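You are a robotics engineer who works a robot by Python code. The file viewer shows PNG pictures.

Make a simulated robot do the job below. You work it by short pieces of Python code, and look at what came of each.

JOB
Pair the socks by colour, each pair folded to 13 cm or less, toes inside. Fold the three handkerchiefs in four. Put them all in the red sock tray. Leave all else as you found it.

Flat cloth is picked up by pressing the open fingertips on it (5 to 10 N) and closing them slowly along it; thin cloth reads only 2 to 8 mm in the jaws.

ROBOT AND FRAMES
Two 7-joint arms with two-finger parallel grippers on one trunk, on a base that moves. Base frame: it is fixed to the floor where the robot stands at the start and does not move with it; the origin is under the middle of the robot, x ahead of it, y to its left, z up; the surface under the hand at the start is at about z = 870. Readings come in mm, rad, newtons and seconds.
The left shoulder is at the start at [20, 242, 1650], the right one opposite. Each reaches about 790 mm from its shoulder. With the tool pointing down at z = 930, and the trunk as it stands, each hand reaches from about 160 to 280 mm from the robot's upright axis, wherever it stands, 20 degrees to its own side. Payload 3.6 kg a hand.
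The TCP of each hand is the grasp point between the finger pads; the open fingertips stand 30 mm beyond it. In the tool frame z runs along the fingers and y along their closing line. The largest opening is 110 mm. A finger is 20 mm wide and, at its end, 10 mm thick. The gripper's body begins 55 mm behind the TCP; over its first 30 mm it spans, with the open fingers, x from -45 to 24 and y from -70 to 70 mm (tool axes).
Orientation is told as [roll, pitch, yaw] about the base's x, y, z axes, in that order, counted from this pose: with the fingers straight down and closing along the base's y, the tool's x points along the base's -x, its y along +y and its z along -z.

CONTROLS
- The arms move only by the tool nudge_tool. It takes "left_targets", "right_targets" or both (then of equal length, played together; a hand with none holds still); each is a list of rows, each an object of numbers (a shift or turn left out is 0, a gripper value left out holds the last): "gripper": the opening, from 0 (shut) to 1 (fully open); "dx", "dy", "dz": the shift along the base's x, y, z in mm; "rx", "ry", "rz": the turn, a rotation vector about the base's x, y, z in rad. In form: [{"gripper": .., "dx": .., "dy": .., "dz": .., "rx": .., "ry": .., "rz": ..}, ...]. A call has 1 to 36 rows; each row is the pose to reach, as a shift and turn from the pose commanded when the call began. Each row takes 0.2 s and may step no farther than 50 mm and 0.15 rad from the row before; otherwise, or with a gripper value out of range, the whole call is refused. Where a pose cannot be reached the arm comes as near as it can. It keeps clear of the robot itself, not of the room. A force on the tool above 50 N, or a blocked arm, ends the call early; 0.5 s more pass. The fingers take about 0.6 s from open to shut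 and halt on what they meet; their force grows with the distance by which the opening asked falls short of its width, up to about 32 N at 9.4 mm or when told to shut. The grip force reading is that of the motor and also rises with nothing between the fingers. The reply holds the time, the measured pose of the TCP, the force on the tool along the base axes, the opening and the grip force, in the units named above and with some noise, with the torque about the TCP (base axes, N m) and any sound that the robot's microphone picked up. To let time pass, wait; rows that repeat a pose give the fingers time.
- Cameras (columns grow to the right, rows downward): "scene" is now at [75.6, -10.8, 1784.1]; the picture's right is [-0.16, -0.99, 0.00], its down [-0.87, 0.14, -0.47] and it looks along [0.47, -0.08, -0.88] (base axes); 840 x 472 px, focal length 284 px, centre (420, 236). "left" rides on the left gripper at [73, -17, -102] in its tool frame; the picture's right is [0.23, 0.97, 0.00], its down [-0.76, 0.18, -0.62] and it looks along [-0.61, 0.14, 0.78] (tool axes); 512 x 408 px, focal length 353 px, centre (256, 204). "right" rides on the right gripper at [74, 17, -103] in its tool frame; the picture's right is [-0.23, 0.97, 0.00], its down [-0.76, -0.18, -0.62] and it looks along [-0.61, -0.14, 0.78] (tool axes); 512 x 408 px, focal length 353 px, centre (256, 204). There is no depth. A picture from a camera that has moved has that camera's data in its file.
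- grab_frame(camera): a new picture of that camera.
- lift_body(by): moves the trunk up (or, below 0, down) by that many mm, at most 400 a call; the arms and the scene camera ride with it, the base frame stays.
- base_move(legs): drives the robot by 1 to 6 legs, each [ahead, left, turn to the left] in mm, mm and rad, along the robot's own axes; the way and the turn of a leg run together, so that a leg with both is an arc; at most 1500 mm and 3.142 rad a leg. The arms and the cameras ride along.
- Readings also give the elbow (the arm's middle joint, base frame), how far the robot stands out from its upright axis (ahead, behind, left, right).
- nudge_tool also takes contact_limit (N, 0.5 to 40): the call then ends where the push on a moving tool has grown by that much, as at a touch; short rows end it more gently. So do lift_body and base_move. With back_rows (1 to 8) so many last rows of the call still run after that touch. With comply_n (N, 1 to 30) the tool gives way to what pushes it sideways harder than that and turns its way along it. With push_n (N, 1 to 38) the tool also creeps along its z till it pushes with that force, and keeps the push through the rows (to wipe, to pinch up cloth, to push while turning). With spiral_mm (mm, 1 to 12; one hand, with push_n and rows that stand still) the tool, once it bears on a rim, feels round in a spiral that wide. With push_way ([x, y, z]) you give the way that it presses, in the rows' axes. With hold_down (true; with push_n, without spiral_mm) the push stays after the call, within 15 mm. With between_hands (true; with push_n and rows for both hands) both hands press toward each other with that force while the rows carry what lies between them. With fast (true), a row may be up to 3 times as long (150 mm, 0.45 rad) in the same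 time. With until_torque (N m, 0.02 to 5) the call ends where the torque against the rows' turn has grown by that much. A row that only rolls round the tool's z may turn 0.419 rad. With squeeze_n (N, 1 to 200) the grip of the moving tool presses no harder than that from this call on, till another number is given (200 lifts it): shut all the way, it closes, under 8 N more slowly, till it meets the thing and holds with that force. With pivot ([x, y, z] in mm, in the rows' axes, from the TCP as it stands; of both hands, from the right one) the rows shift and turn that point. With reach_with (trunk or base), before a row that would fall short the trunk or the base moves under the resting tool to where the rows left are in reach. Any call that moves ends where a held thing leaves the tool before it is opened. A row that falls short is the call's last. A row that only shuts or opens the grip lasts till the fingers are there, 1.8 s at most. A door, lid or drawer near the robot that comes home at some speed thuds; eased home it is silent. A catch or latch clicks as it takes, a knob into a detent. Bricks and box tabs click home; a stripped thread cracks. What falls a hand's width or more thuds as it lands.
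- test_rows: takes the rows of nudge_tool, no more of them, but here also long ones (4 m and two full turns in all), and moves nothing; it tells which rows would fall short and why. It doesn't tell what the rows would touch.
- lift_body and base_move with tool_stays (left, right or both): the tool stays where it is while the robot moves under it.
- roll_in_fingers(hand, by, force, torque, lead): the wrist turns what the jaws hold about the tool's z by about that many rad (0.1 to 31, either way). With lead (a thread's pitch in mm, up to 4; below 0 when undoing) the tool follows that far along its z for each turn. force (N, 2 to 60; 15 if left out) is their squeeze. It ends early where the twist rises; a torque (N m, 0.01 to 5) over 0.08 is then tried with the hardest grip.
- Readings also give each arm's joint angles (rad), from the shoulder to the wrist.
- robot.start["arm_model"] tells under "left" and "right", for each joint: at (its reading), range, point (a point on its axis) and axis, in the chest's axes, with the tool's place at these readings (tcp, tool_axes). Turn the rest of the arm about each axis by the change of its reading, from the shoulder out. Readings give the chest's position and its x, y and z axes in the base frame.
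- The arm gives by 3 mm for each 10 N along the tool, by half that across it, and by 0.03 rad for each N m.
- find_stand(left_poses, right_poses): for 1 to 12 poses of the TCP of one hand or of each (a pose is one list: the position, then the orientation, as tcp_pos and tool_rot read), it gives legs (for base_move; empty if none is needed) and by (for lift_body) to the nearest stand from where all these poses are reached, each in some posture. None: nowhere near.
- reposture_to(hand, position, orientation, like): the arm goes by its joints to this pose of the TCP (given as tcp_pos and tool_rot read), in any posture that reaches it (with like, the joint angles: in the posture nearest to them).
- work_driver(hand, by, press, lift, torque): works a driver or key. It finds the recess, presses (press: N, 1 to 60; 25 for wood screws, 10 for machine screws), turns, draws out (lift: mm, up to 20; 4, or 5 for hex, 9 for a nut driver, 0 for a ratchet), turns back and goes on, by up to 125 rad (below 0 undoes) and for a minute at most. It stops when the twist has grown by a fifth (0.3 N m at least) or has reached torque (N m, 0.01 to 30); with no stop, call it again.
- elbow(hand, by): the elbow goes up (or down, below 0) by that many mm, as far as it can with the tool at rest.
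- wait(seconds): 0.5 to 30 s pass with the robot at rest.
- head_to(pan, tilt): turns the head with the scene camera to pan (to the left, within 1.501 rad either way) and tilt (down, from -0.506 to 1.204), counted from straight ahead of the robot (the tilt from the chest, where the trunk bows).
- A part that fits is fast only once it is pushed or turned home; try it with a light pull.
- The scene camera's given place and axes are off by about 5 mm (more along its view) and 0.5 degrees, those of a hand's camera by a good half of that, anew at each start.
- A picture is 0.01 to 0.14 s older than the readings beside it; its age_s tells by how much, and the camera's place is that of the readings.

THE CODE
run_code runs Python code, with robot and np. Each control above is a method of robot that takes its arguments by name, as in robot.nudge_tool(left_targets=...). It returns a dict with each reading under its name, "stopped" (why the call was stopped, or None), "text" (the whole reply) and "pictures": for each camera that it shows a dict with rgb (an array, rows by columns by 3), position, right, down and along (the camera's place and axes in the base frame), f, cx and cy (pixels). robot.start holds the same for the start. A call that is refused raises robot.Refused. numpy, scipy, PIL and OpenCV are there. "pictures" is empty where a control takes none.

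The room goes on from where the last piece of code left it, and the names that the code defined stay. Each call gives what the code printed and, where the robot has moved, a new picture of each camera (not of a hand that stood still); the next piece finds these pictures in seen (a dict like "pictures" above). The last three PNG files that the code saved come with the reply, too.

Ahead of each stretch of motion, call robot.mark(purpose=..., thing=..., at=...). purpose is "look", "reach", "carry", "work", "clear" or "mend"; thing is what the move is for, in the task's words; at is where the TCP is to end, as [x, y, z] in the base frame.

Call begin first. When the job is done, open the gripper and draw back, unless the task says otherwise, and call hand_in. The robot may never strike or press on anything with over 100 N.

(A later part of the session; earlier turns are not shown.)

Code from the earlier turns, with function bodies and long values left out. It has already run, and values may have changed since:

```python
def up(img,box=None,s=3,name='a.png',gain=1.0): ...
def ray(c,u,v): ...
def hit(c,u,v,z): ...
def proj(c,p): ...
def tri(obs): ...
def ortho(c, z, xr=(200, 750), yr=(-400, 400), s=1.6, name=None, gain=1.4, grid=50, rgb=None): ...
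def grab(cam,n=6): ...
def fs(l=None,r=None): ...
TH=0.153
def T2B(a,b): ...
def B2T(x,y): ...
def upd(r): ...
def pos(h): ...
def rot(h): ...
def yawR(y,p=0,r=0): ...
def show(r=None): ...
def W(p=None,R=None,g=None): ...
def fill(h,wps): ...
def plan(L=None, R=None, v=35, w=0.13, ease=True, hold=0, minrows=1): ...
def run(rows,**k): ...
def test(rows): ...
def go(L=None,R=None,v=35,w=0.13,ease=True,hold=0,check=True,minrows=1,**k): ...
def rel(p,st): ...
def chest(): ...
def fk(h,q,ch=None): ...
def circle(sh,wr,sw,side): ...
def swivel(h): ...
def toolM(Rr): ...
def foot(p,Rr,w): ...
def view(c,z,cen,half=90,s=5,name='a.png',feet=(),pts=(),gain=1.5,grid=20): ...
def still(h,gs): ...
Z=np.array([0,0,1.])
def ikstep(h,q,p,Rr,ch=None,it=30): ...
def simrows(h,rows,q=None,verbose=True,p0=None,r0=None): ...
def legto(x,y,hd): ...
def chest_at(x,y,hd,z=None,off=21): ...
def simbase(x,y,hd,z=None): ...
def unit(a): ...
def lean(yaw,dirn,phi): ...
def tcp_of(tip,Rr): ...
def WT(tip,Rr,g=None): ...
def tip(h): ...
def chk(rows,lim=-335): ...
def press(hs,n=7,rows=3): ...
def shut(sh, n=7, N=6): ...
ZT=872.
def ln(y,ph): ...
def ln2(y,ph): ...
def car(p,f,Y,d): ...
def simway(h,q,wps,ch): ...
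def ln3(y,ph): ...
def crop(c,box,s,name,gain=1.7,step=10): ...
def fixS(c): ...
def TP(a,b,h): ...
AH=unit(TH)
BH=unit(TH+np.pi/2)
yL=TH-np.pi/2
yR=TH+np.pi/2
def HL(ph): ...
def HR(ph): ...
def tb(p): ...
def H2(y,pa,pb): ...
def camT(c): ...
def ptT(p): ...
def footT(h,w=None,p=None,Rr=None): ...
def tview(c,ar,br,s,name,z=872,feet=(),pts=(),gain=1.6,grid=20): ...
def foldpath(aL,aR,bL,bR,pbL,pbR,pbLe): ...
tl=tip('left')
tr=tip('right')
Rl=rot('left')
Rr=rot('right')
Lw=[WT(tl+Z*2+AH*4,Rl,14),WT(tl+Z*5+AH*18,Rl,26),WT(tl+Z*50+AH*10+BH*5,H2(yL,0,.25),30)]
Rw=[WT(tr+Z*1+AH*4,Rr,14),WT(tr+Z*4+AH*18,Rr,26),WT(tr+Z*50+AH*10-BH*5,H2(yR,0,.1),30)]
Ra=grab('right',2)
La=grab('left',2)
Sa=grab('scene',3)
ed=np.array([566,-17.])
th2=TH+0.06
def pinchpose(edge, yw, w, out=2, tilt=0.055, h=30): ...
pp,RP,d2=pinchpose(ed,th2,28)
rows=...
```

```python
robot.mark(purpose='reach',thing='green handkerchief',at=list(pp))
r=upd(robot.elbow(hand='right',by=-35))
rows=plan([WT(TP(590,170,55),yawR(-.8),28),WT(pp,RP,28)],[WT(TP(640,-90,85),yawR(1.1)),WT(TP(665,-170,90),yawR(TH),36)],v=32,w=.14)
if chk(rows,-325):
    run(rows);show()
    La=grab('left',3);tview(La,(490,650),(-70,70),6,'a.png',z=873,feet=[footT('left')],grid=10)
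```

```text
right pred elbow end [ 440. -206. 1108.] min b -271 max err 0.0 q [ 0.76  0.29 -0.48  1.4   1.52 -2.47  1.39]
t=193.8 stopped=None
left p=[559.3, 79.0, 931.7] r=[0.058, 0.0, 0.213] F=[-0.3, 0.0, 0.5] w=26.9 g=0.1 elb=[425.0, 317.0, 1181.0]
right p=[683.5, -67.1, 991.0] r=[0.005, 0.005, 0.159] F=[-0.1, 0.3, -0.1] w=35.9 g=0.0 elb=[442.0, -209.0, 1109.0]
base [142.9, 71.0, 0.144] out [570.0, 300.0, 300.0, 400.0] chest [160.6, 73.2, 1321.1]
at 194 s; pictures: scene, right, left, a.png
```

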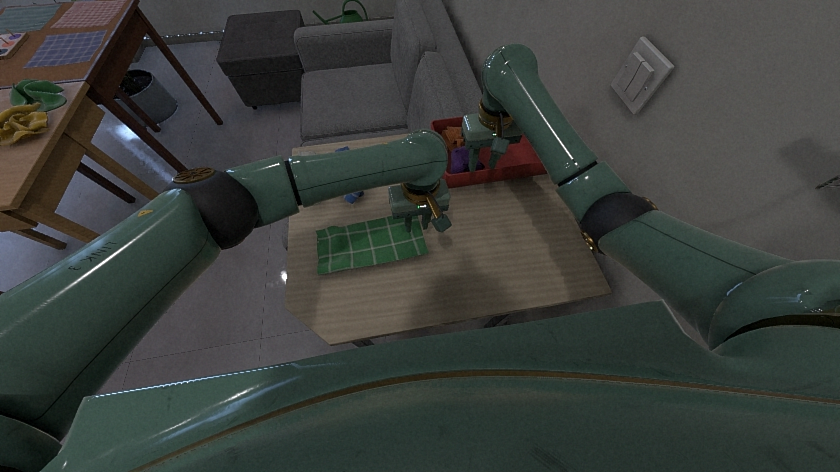

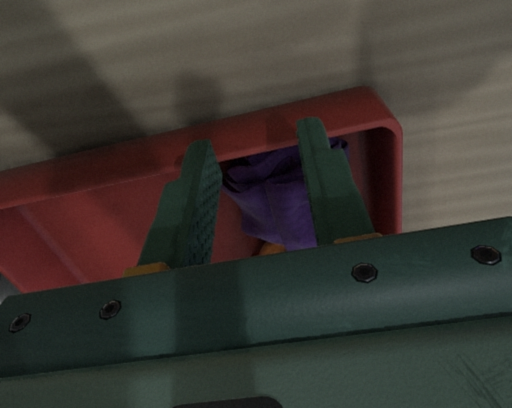

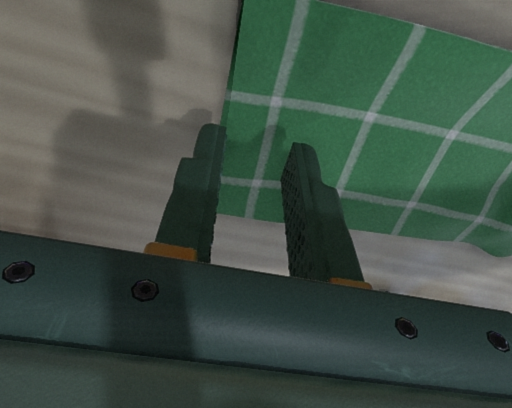

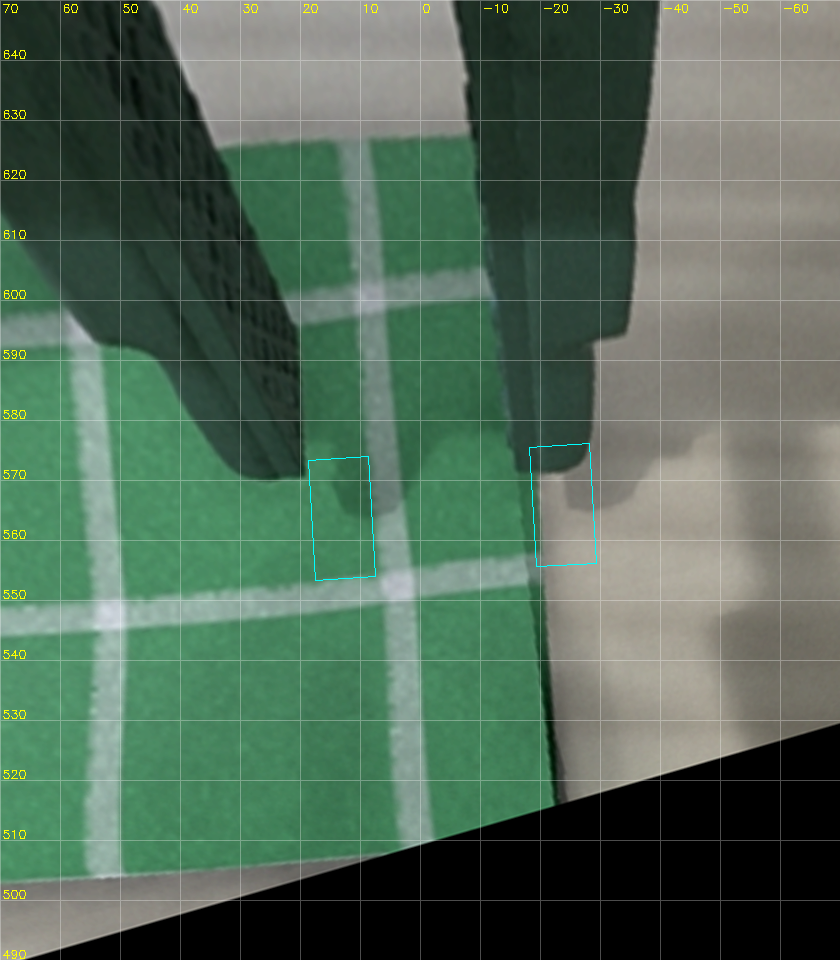

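```python
pp,RP,d2=pinchpose((569,-20),th2+.02,29,h=4)
go([WT(pp,RP,29)],None,v=14,ease=False);press(['left'],rows=4)
shut({'left':d2*11},N=5);show()
La=grab('left',2);crop(La,(100,0,460,280),3.4,'a.png',1.8,20)
```

```text
press [([563.5, 77.5, 899.8], [0.1, 0.3, 7.6])] 195.9
shut [([560.9, 87.9, 900.4], [0.5, -2.1, 6.6], 3.0, 28.3)] 197.5
t=197.5 stopped=None
left p=[560.9, 87.9, 900.4] r=[0.045, 0.0, 0.23] F=[0.5, -2.1, 6.6] w=3.0 g=28.3 elb=[416.0, 318.0, 1164.9]
right p=[682.8, -67.3, 991.4] r=[0.005, 0.005, 0.159] F=[-0.2, 0.2, 0.0] w=35.9 g=0.0 elb=[442.0, -209.0, 1109.0]
base [142.9, 70.9, 0.144] out [570.0, 300.0, 300.0, 400.0] chest [160.2, 73.3, 1321.3]
at 198 s; pictures: scene, left, a.png
```

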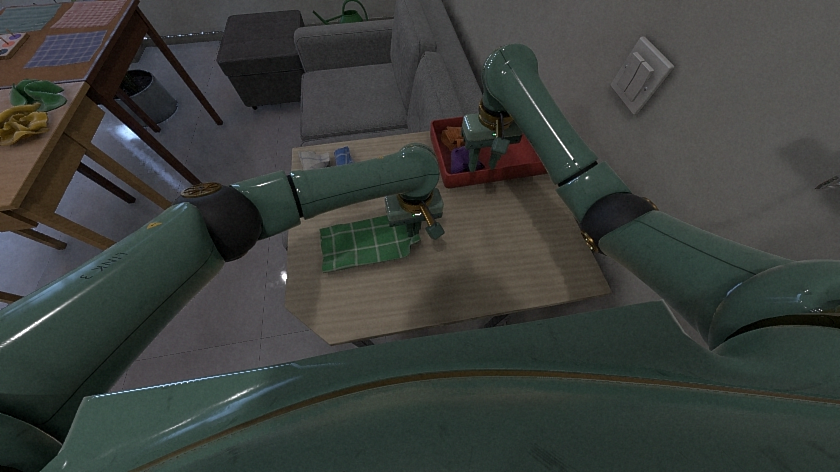

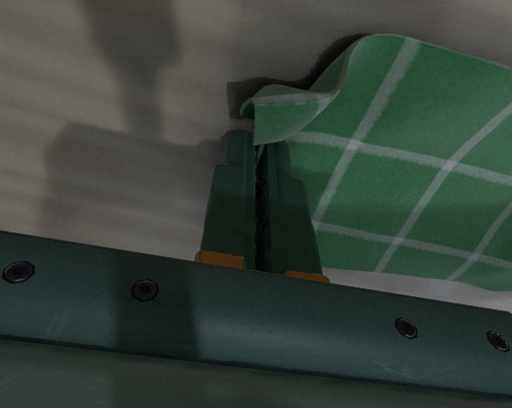

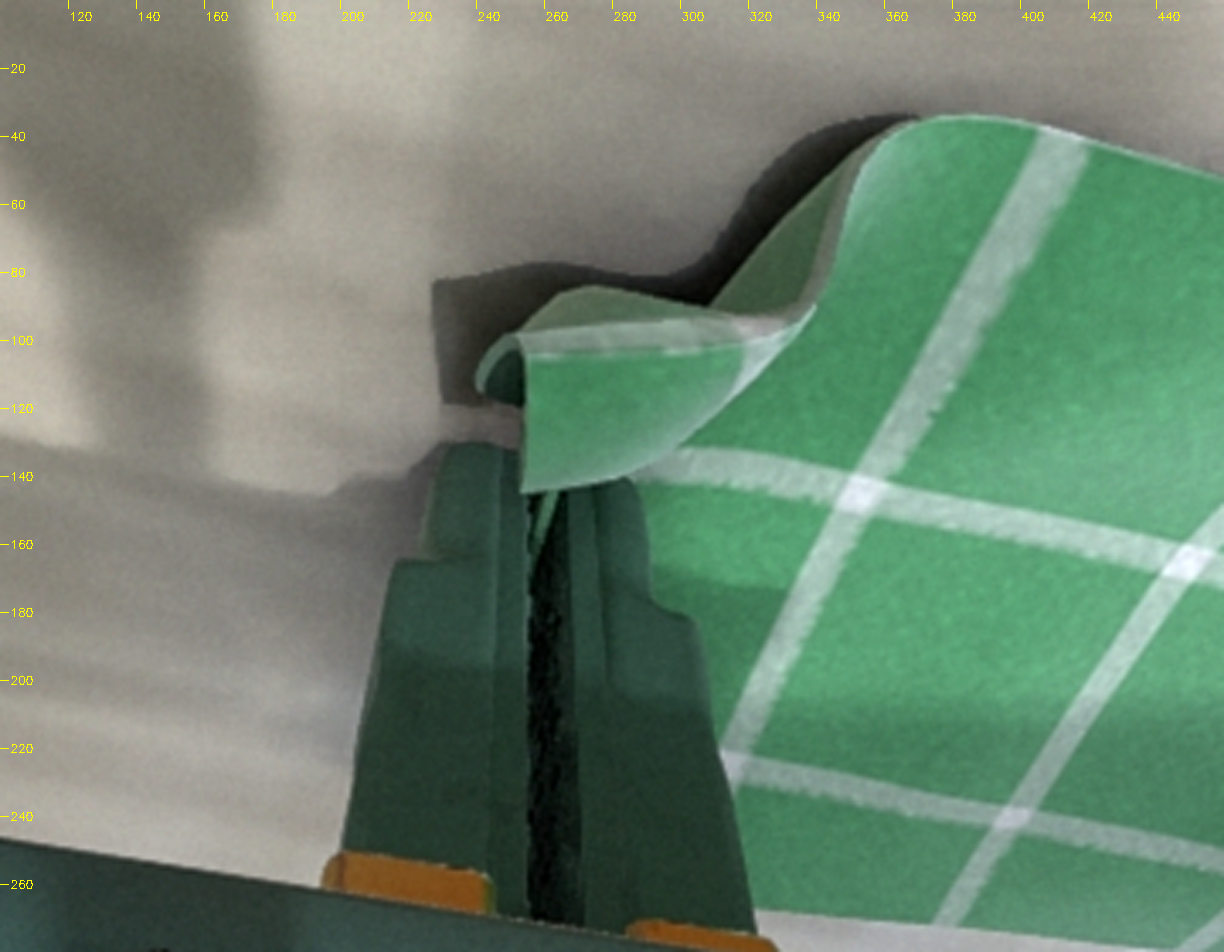

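```python
def LN(y,ph): return lean(y,unit(y+np.pi/2),ph)
y2=TH+.06
wp=[WT(TP(568,8,32),LN(y2,.02)),WT(TP(566,45,68),LN(y2,.12)),WT(TP(562,100,86),LN(y2,.28)),WT(TP(558,150,72),LN(y2-.02,.45)),WT(TP(556,183,42),LN(y2-.02,.58))]
rows=plan(wp,None,v=20,w=.1)
if chk(rows):
    robot.mark(purpose='work',thing='green handkerchief',at=list(TP(555,195,45)))
    run(rows);show()
    La=grab('left',2);up(La['rgb'],(0,0,512,290),2.5,'a.png',1.7);Sa=grab('scene',2);crop(Sa,(280,180,430,300),8,'b.png',1.5)
```

```text
t=200.7 stopped=None
left p=[518.5, 283.0, 936.1] r=[-0.573, -0.002, 0.198] F=[-0.4, -0.1, 0.5] w=3.0 g=27.8 elb=[274.1, 554.0, 1164.0]
right p=[682.9, -66.9, 991.5] r=[0.005, 0.005, 0.161] F=[-0.1, 0.3, 0.1] w=35.9 g=0.0 elb=[442.0, -209.0, 1109.0]
base [142.9, 71.0, 0.144] out [570.0, 300.0, 530.0, 400.0] chest [160.4, 73.6, 1321.1]
at 201 s; pictures: scene, left, a.png, b.png
```

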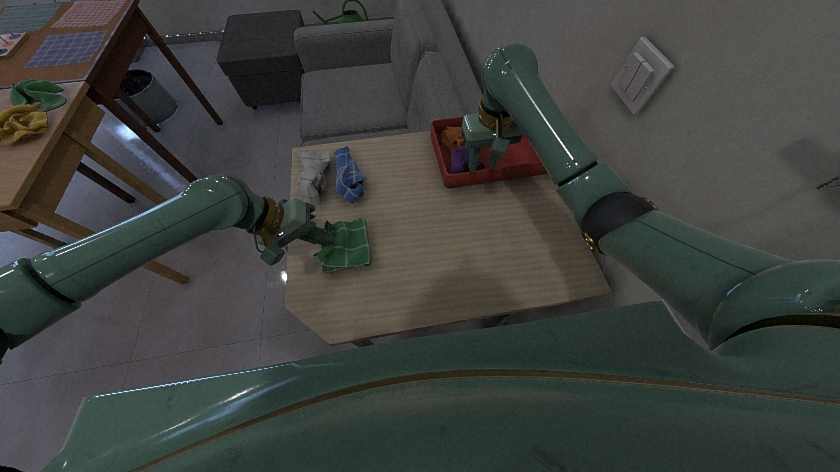

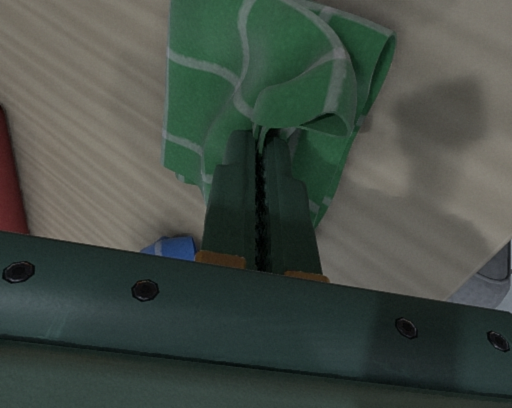

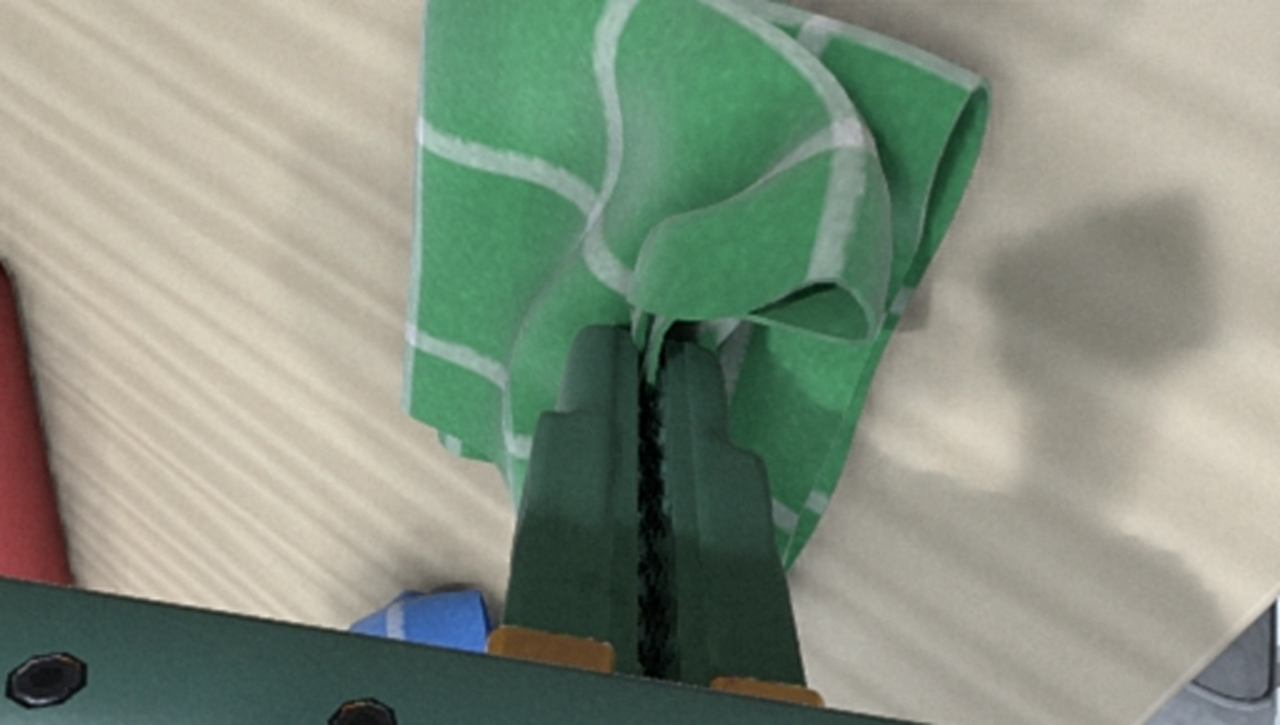

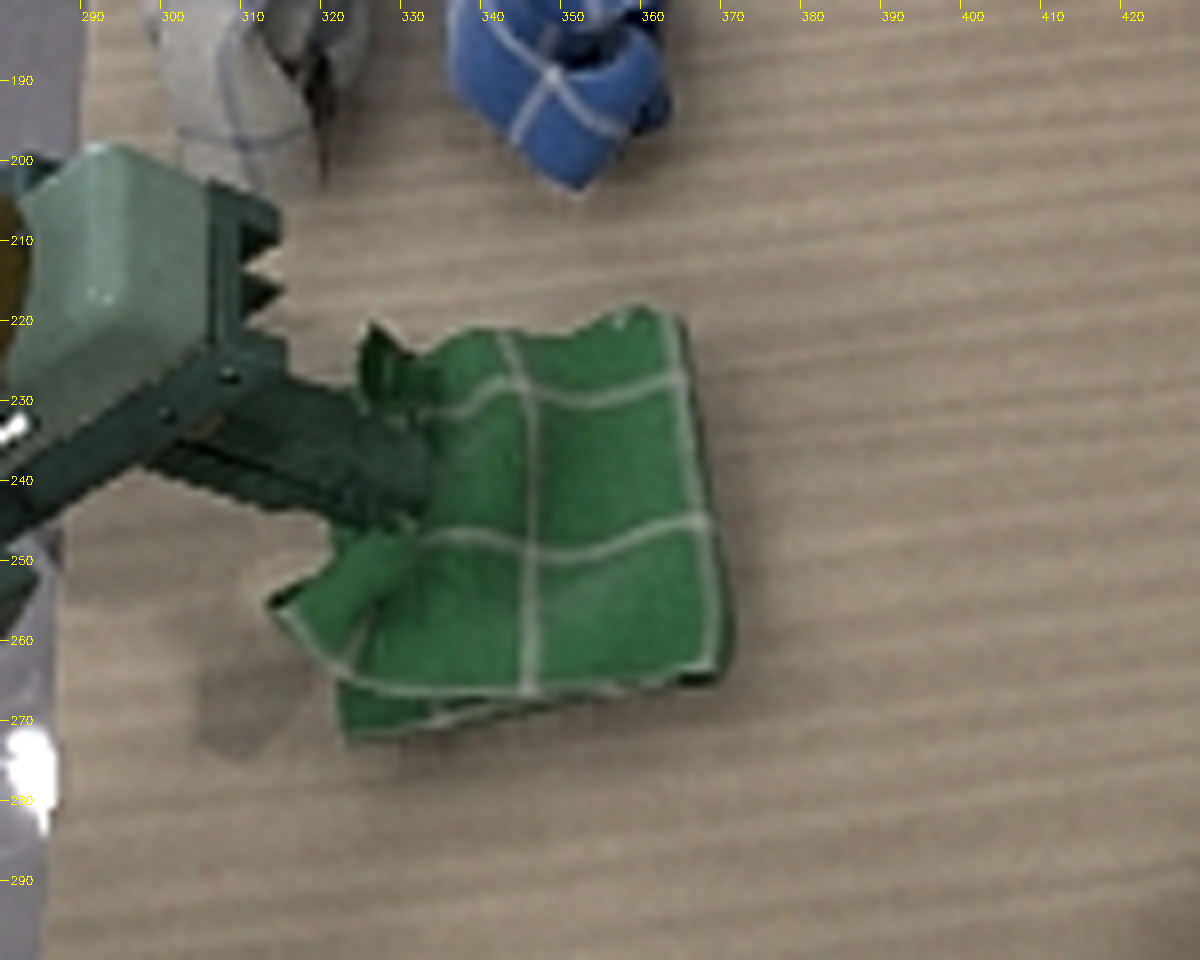

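```python
Rl=LN(y2-.02,.62)
go([WT(TP(555,192,24),Rl),WT(TP(555,195,15),Rl)],None,v=[14,9],ease=False)
robot.mark(purpose='clear',thing='green handkerchief',at=list(TP(560,235,100)))
go([WT(TP(555,199,18),Rl,12),WT(TP(555,217,22),Rl,26),WT(TP(558,232,70),LN(y2,.3),30)],None,v=[4,8,22],ease=False);show()
La=grab('left',2);up(La['rgb'],(0,0,512,290),2.5,'a.png',1.7);Sa=grab('scene',3);tview(fixS(Sa),(460,680),(50,290),4,'b.png',z=878)
```

```text
t=203.7 stopped=None
left p=[514.3, 322.8, 971.0] r=[-0.299, 0.0, 0.211] F=[-0.6, -0.3, 0.2] w=29.0 g=0.2 elb=[288.1, 565.9, 1199.0]
right p=[682.9, -66.9, 991.4] r=[0.005, 0.005, 0.161] F=[-0.2, 0.3, -0.3] w=35.9 g=0.1 elb=[442.0, -209.0, 1109.0]
base [142.9, 70.9, 0.144] out [570.0, 300.0, 540.0, 400.0] chest [160.4, 73.6, 1321.1]
at 204 s; pictures: scene, left, a.png, b.png
```

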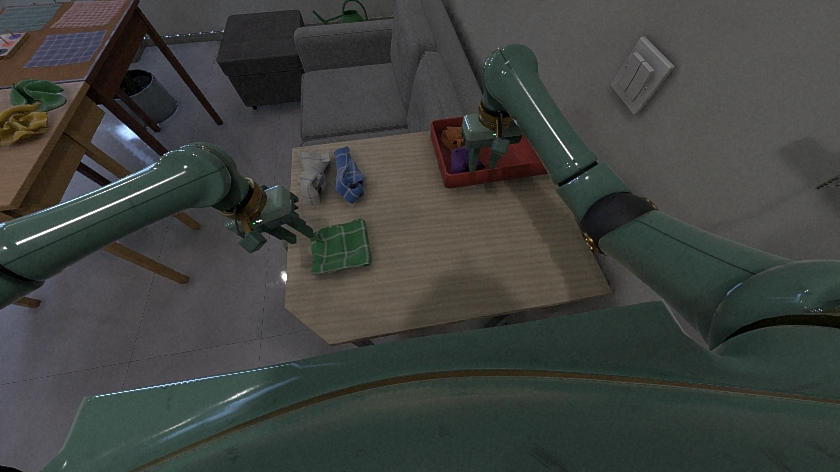

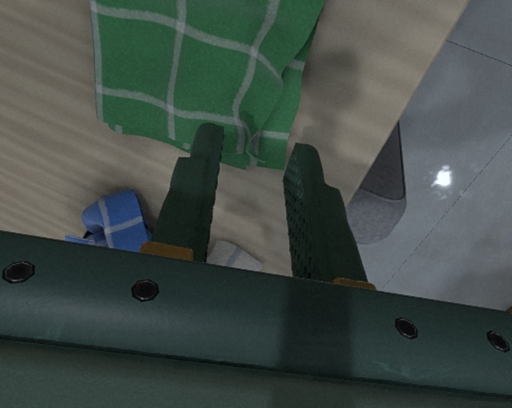

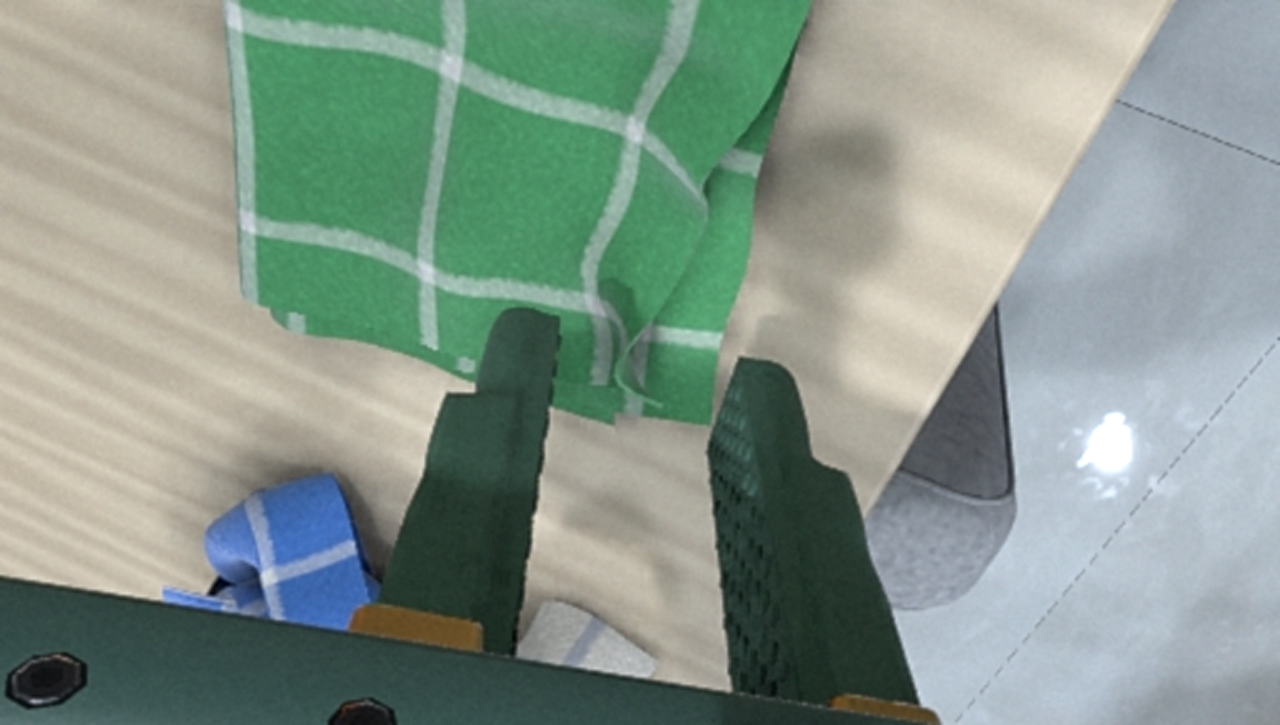

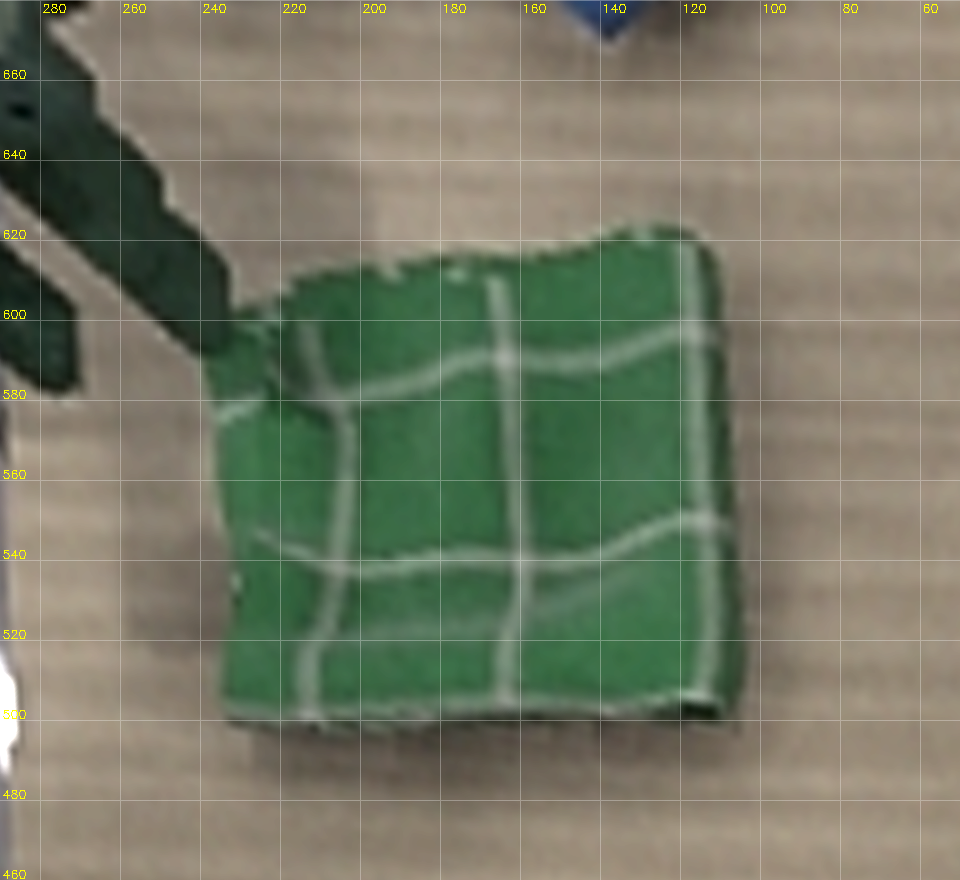

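```python
th3=TH+.04
pp,RP,d3=pinchpose((560,107),th3,30,out=4,tilt=.1,h=45)
rows=plan([WT(TP(585,262,85),yawR(-.2),30),WT(TP(615,275,95),yawR(-.7),30)],[WT(TP(610,-40,75),yawR(th3),30),WT(pp,RP,30)],v=32,w=.14)
if chk(rows,-325):
    robot.mark(purpose='reach',thing='green handkerchief',at=list(pp))
    run(rows);show()
    Ra=grab('right',3);tview(Ra,(480,650),(70,260),5,'a.png',z=880,feet=[footT('right')],grid=10);up(Ra['rgb'],(150,0,512,280),3.2,'b.png',1.7)
```

```text
right pred elbow end [ 392.  -63. 1081.] min b -269 max err 0.0 q [ 0.66 -0.16 -0.85  1.34  1.22 -2.22  1.68]
t=206.4 stopped=None
left p=[566.3, 366.0, 997.2] r=[-0.002, -0.002, -0.7] F=[-0.3, -0.2, 0.3] w=29.0 g=0.1 elb=[337.1, 539.9, 1218.1]
right p=[535.4, 199.5, 947.3] r=[0.096, 0.0, 0.189] F=[-0.3, 0.2, 0.0] w=29.9 g=0.0 elb=[394.8, -63.9, 1083.0]
base [142.9, 71.0, 0.144] out [520.0, 300.0, 510.0, 300.0] chest [160.4, 73.7, 1321.1]
at 206 s; pictures: scene, right, left, a.png, b.png
```

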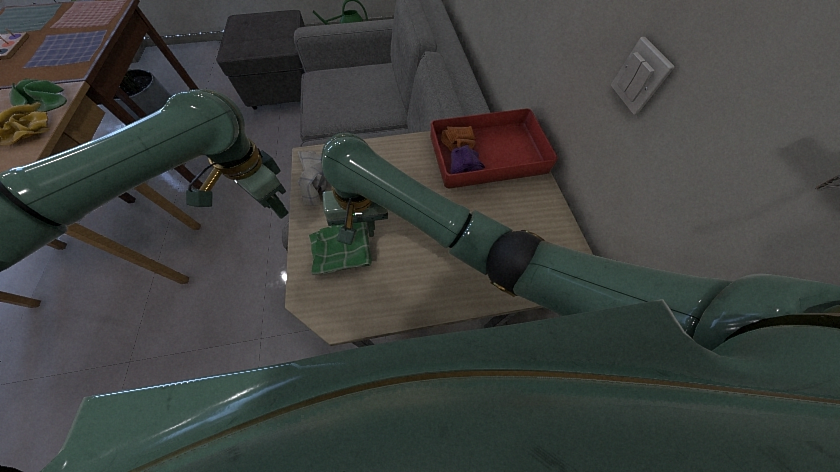

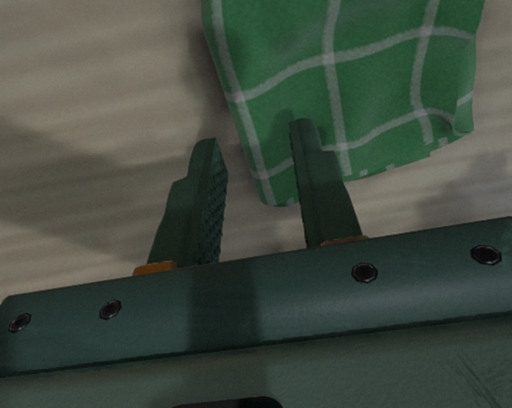

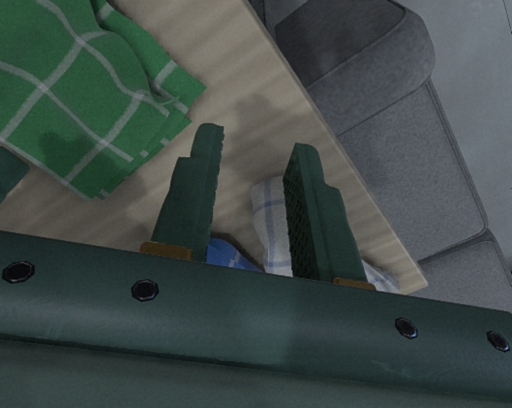

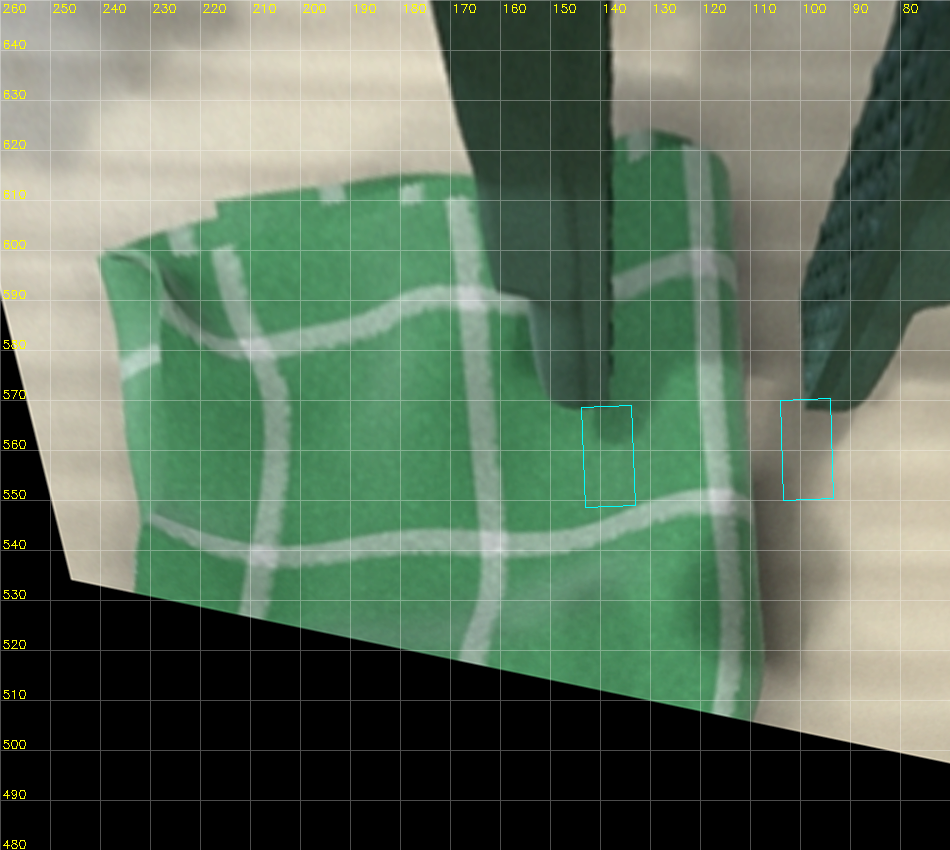

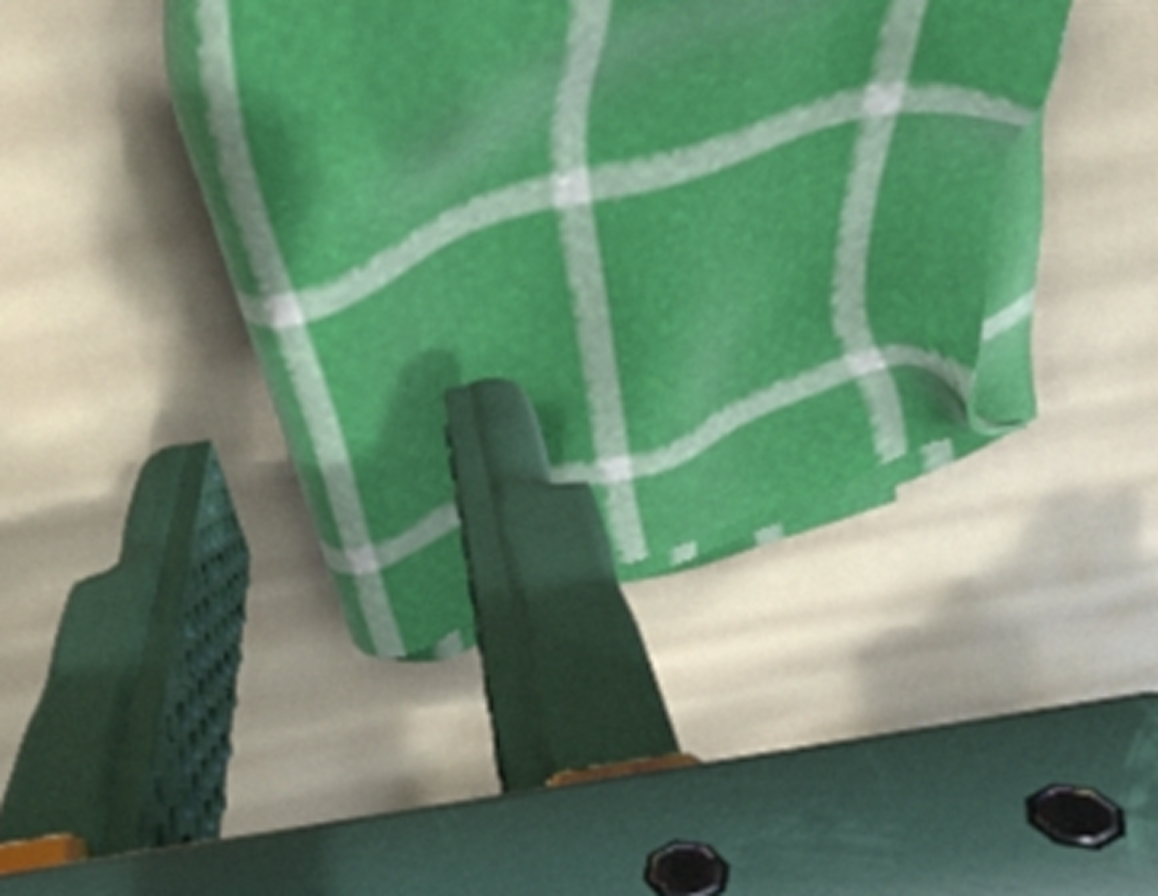

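```python
th3=TH+.05
pp,RP,d3=pinchpose((560,110),th3,30,out=4,tilt=.1,h=8)
go(None,[WT(pp,RP,30)],v=15,ease=False);press(['right'],rows=4)
shut({'right':d3*10},N=5);show()
Ra=grab('right',2);up(Ra['rgb'],(150,0,512,280),3.2,'b.png',1.7);La=grab('left',2);up(La['rgb'],(0,0,300,260),3.2,'a.png',1.7)
```

```text
press [([534.9, 201.9, 902.8], [-1.4, -1.9, 9.4])] 208.4
shut [([533.2, 211.6, 902.7], [-0.1, -1.6, 6.5], 2.3, 28.0)] 209.8
t=209.8 stopped=None
left p=[565.7, 365.8, 997.3] r=[-0.002, -0.002, -0.7] F=[-0.3, -0.4, 0.4] w=29.0 g=0.0 elb=[337.1, 539.9, 1218.1]
right p=[533.2, 211.6, 902.7] r=[0.103, -0.005, 0.21] F=[-0.1, -1.6, 6.5] w=2.3 g=28.0 elb=[390.9, -58.1, 1083.1]
base [142.9, 71.0, 0.144] out [520.0, 300.0, 510.0, 300.0] chest [159.9, 73.5, 1321.2]
at 210 s; pictures: scene, right, b.png, a.png
```

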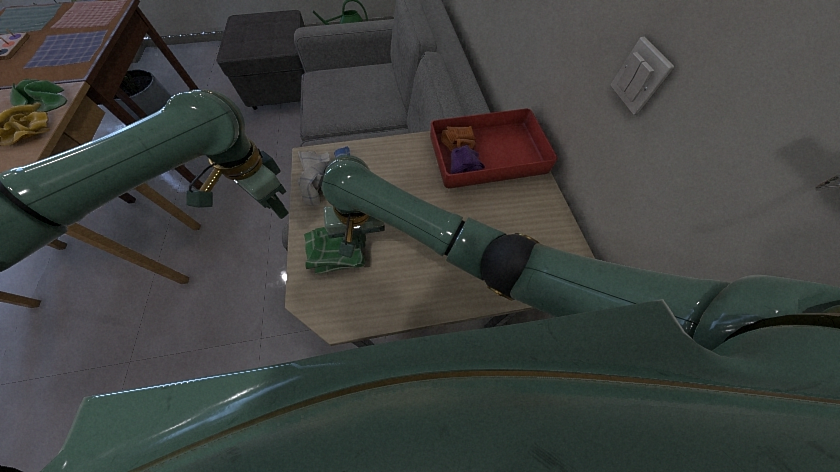

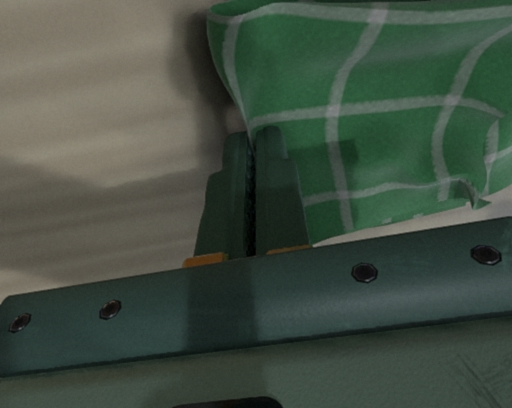

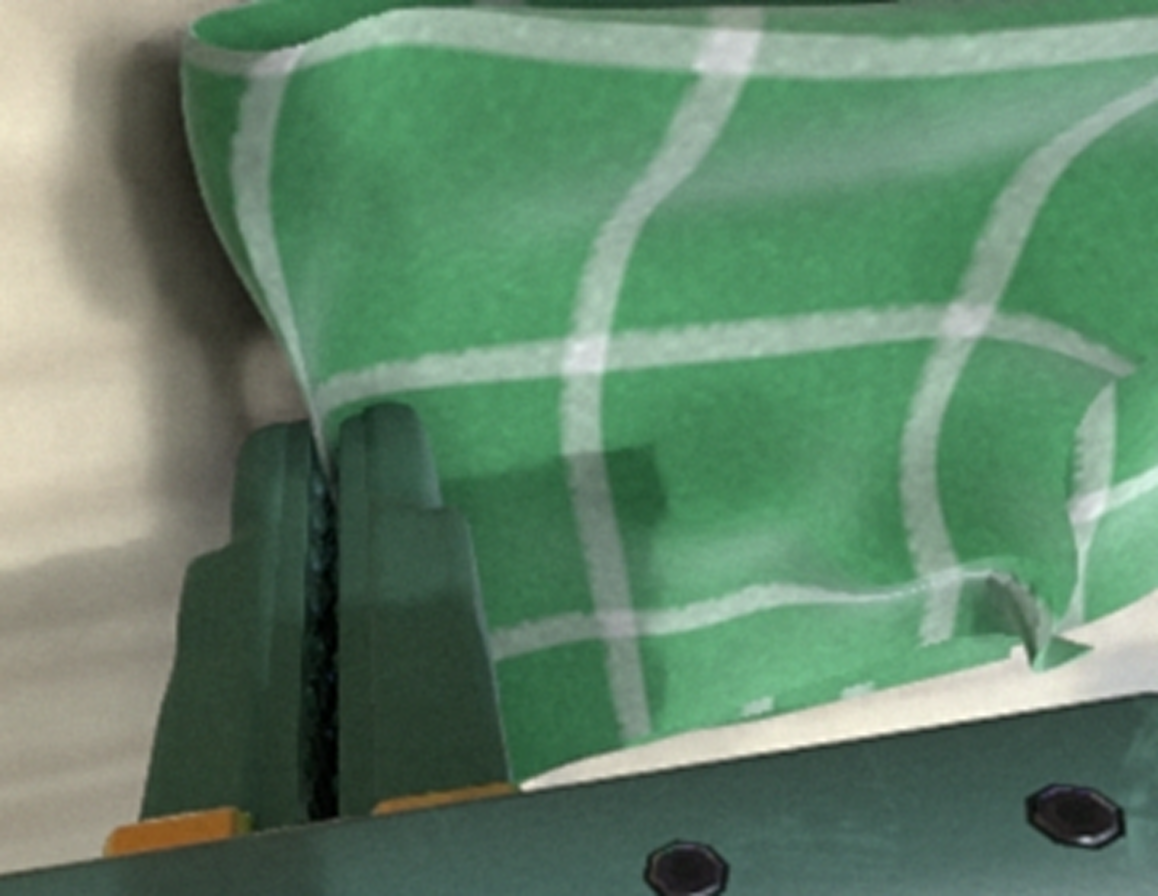

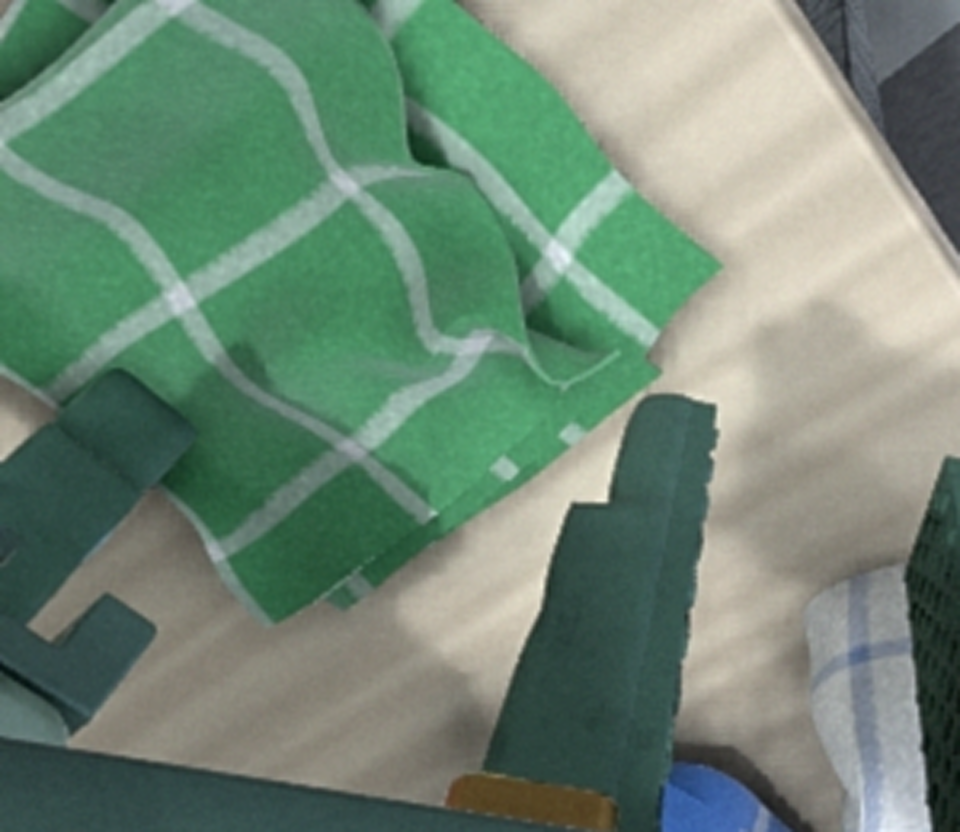

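```python
La=grab('left',3);Sa=grab('scene',4)
tview(La,(490,650),(90,290),5,'a.png',z=875,grid=10);tview(fixS(Sa),(470,650),(70,290),5,'b.png',z=878,grid=10)
print(tb(tip('right')))
```

```text
[559. 131.   1.]
at 210 s; pictures: a.png, b.png
```

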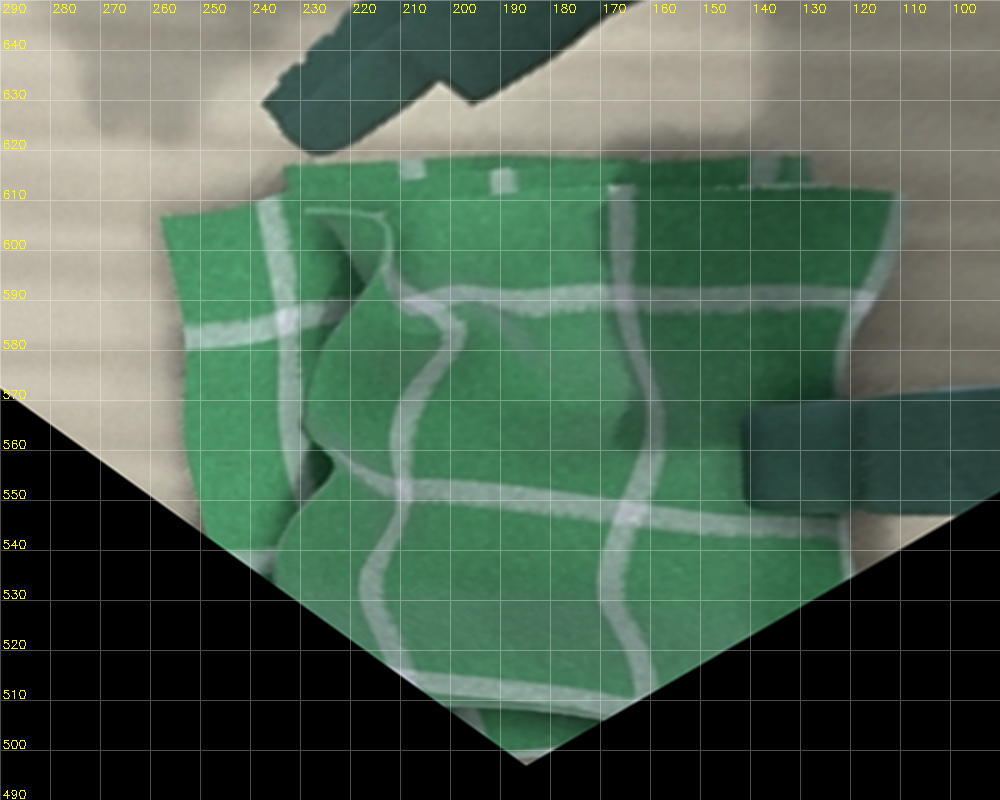

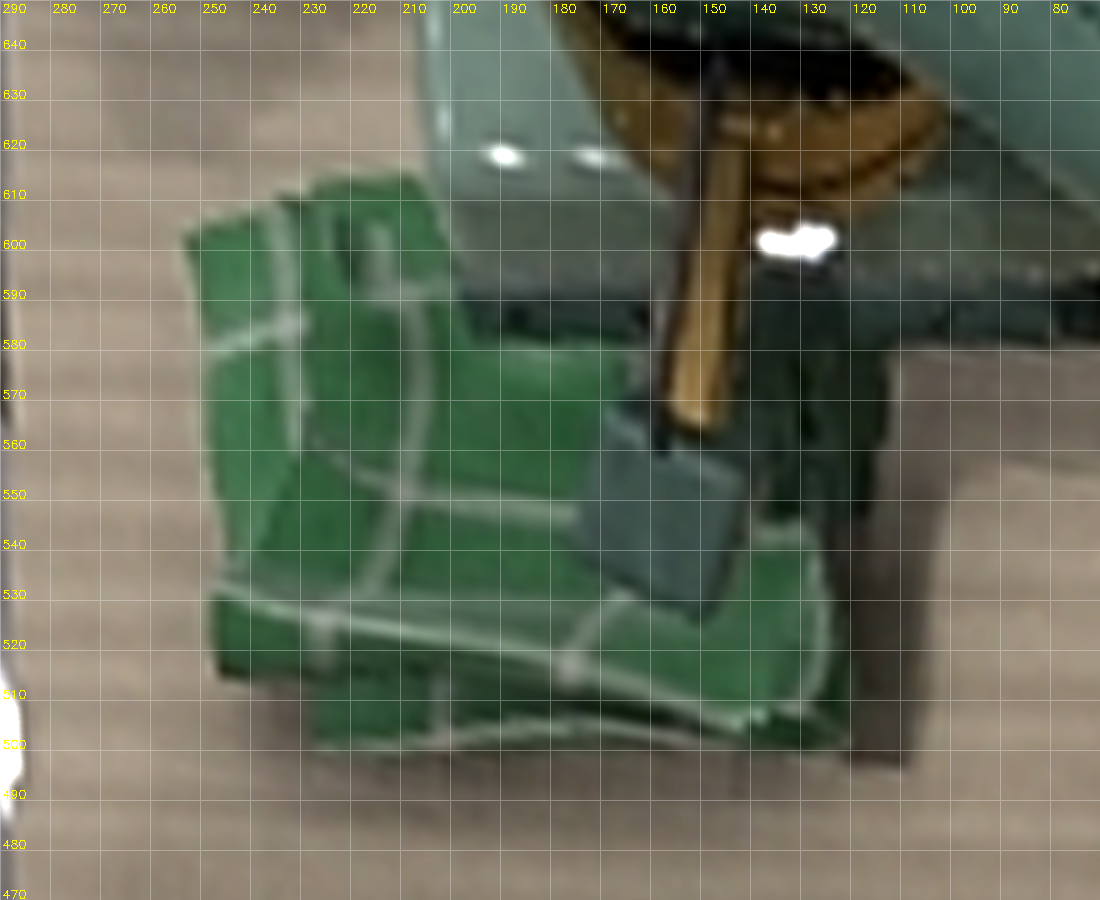

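```python
robot.mark(purpose='mend',thing='green handkerchief',at=list(TP(560,128,65)))
tr=tip('right');Rr=rot('right')
go(None,[WT(tr+Z*2-d3*4,Rr,16),WT(tr+Z*4-d3*10,Rr,40),WT(tr+Z*36-d3*4,yawR(th3),44)],v=[3,5,18],ease=False);show()
La=grab('left',3);Sa=grab('scene',4);Ra=grab('right',3)
tview(La,(490,650),(90,290),5,'a.png',z=875,grid=10);tview(fixS(Sa),(470,650),(70,290),5,'b.png',z=878,grid=10);tview(Ra,(480,650),(70,270),5,'c.png',z=878,feet=[footT('right')],grid=10);
```

```text
t=211.3 stopped=None
left p=[566.0, 366.0, 997.3] r=[-0.002, -0.002, -0.7] F=[-0.2, -0.5, 0.7] w=29.0 g=0.1 elb=[337.1, 539.9, 1218.1]
right p=[532.9, 211.0, 936.9] r=[0.002, 0.005, 0.201] F=[-0.3, 0.1, -0.3] w=43.9 g=0.0 elb=[394.1, -40.9, 1094.2]
base [142.9, 70.9, 0.144] out [520.0, 300.0, 510.0, 310.0] chest [160.4, 73.7, 1321.1]
at 211 s; pictures: scene, right, a.png, b.png, c.png
```

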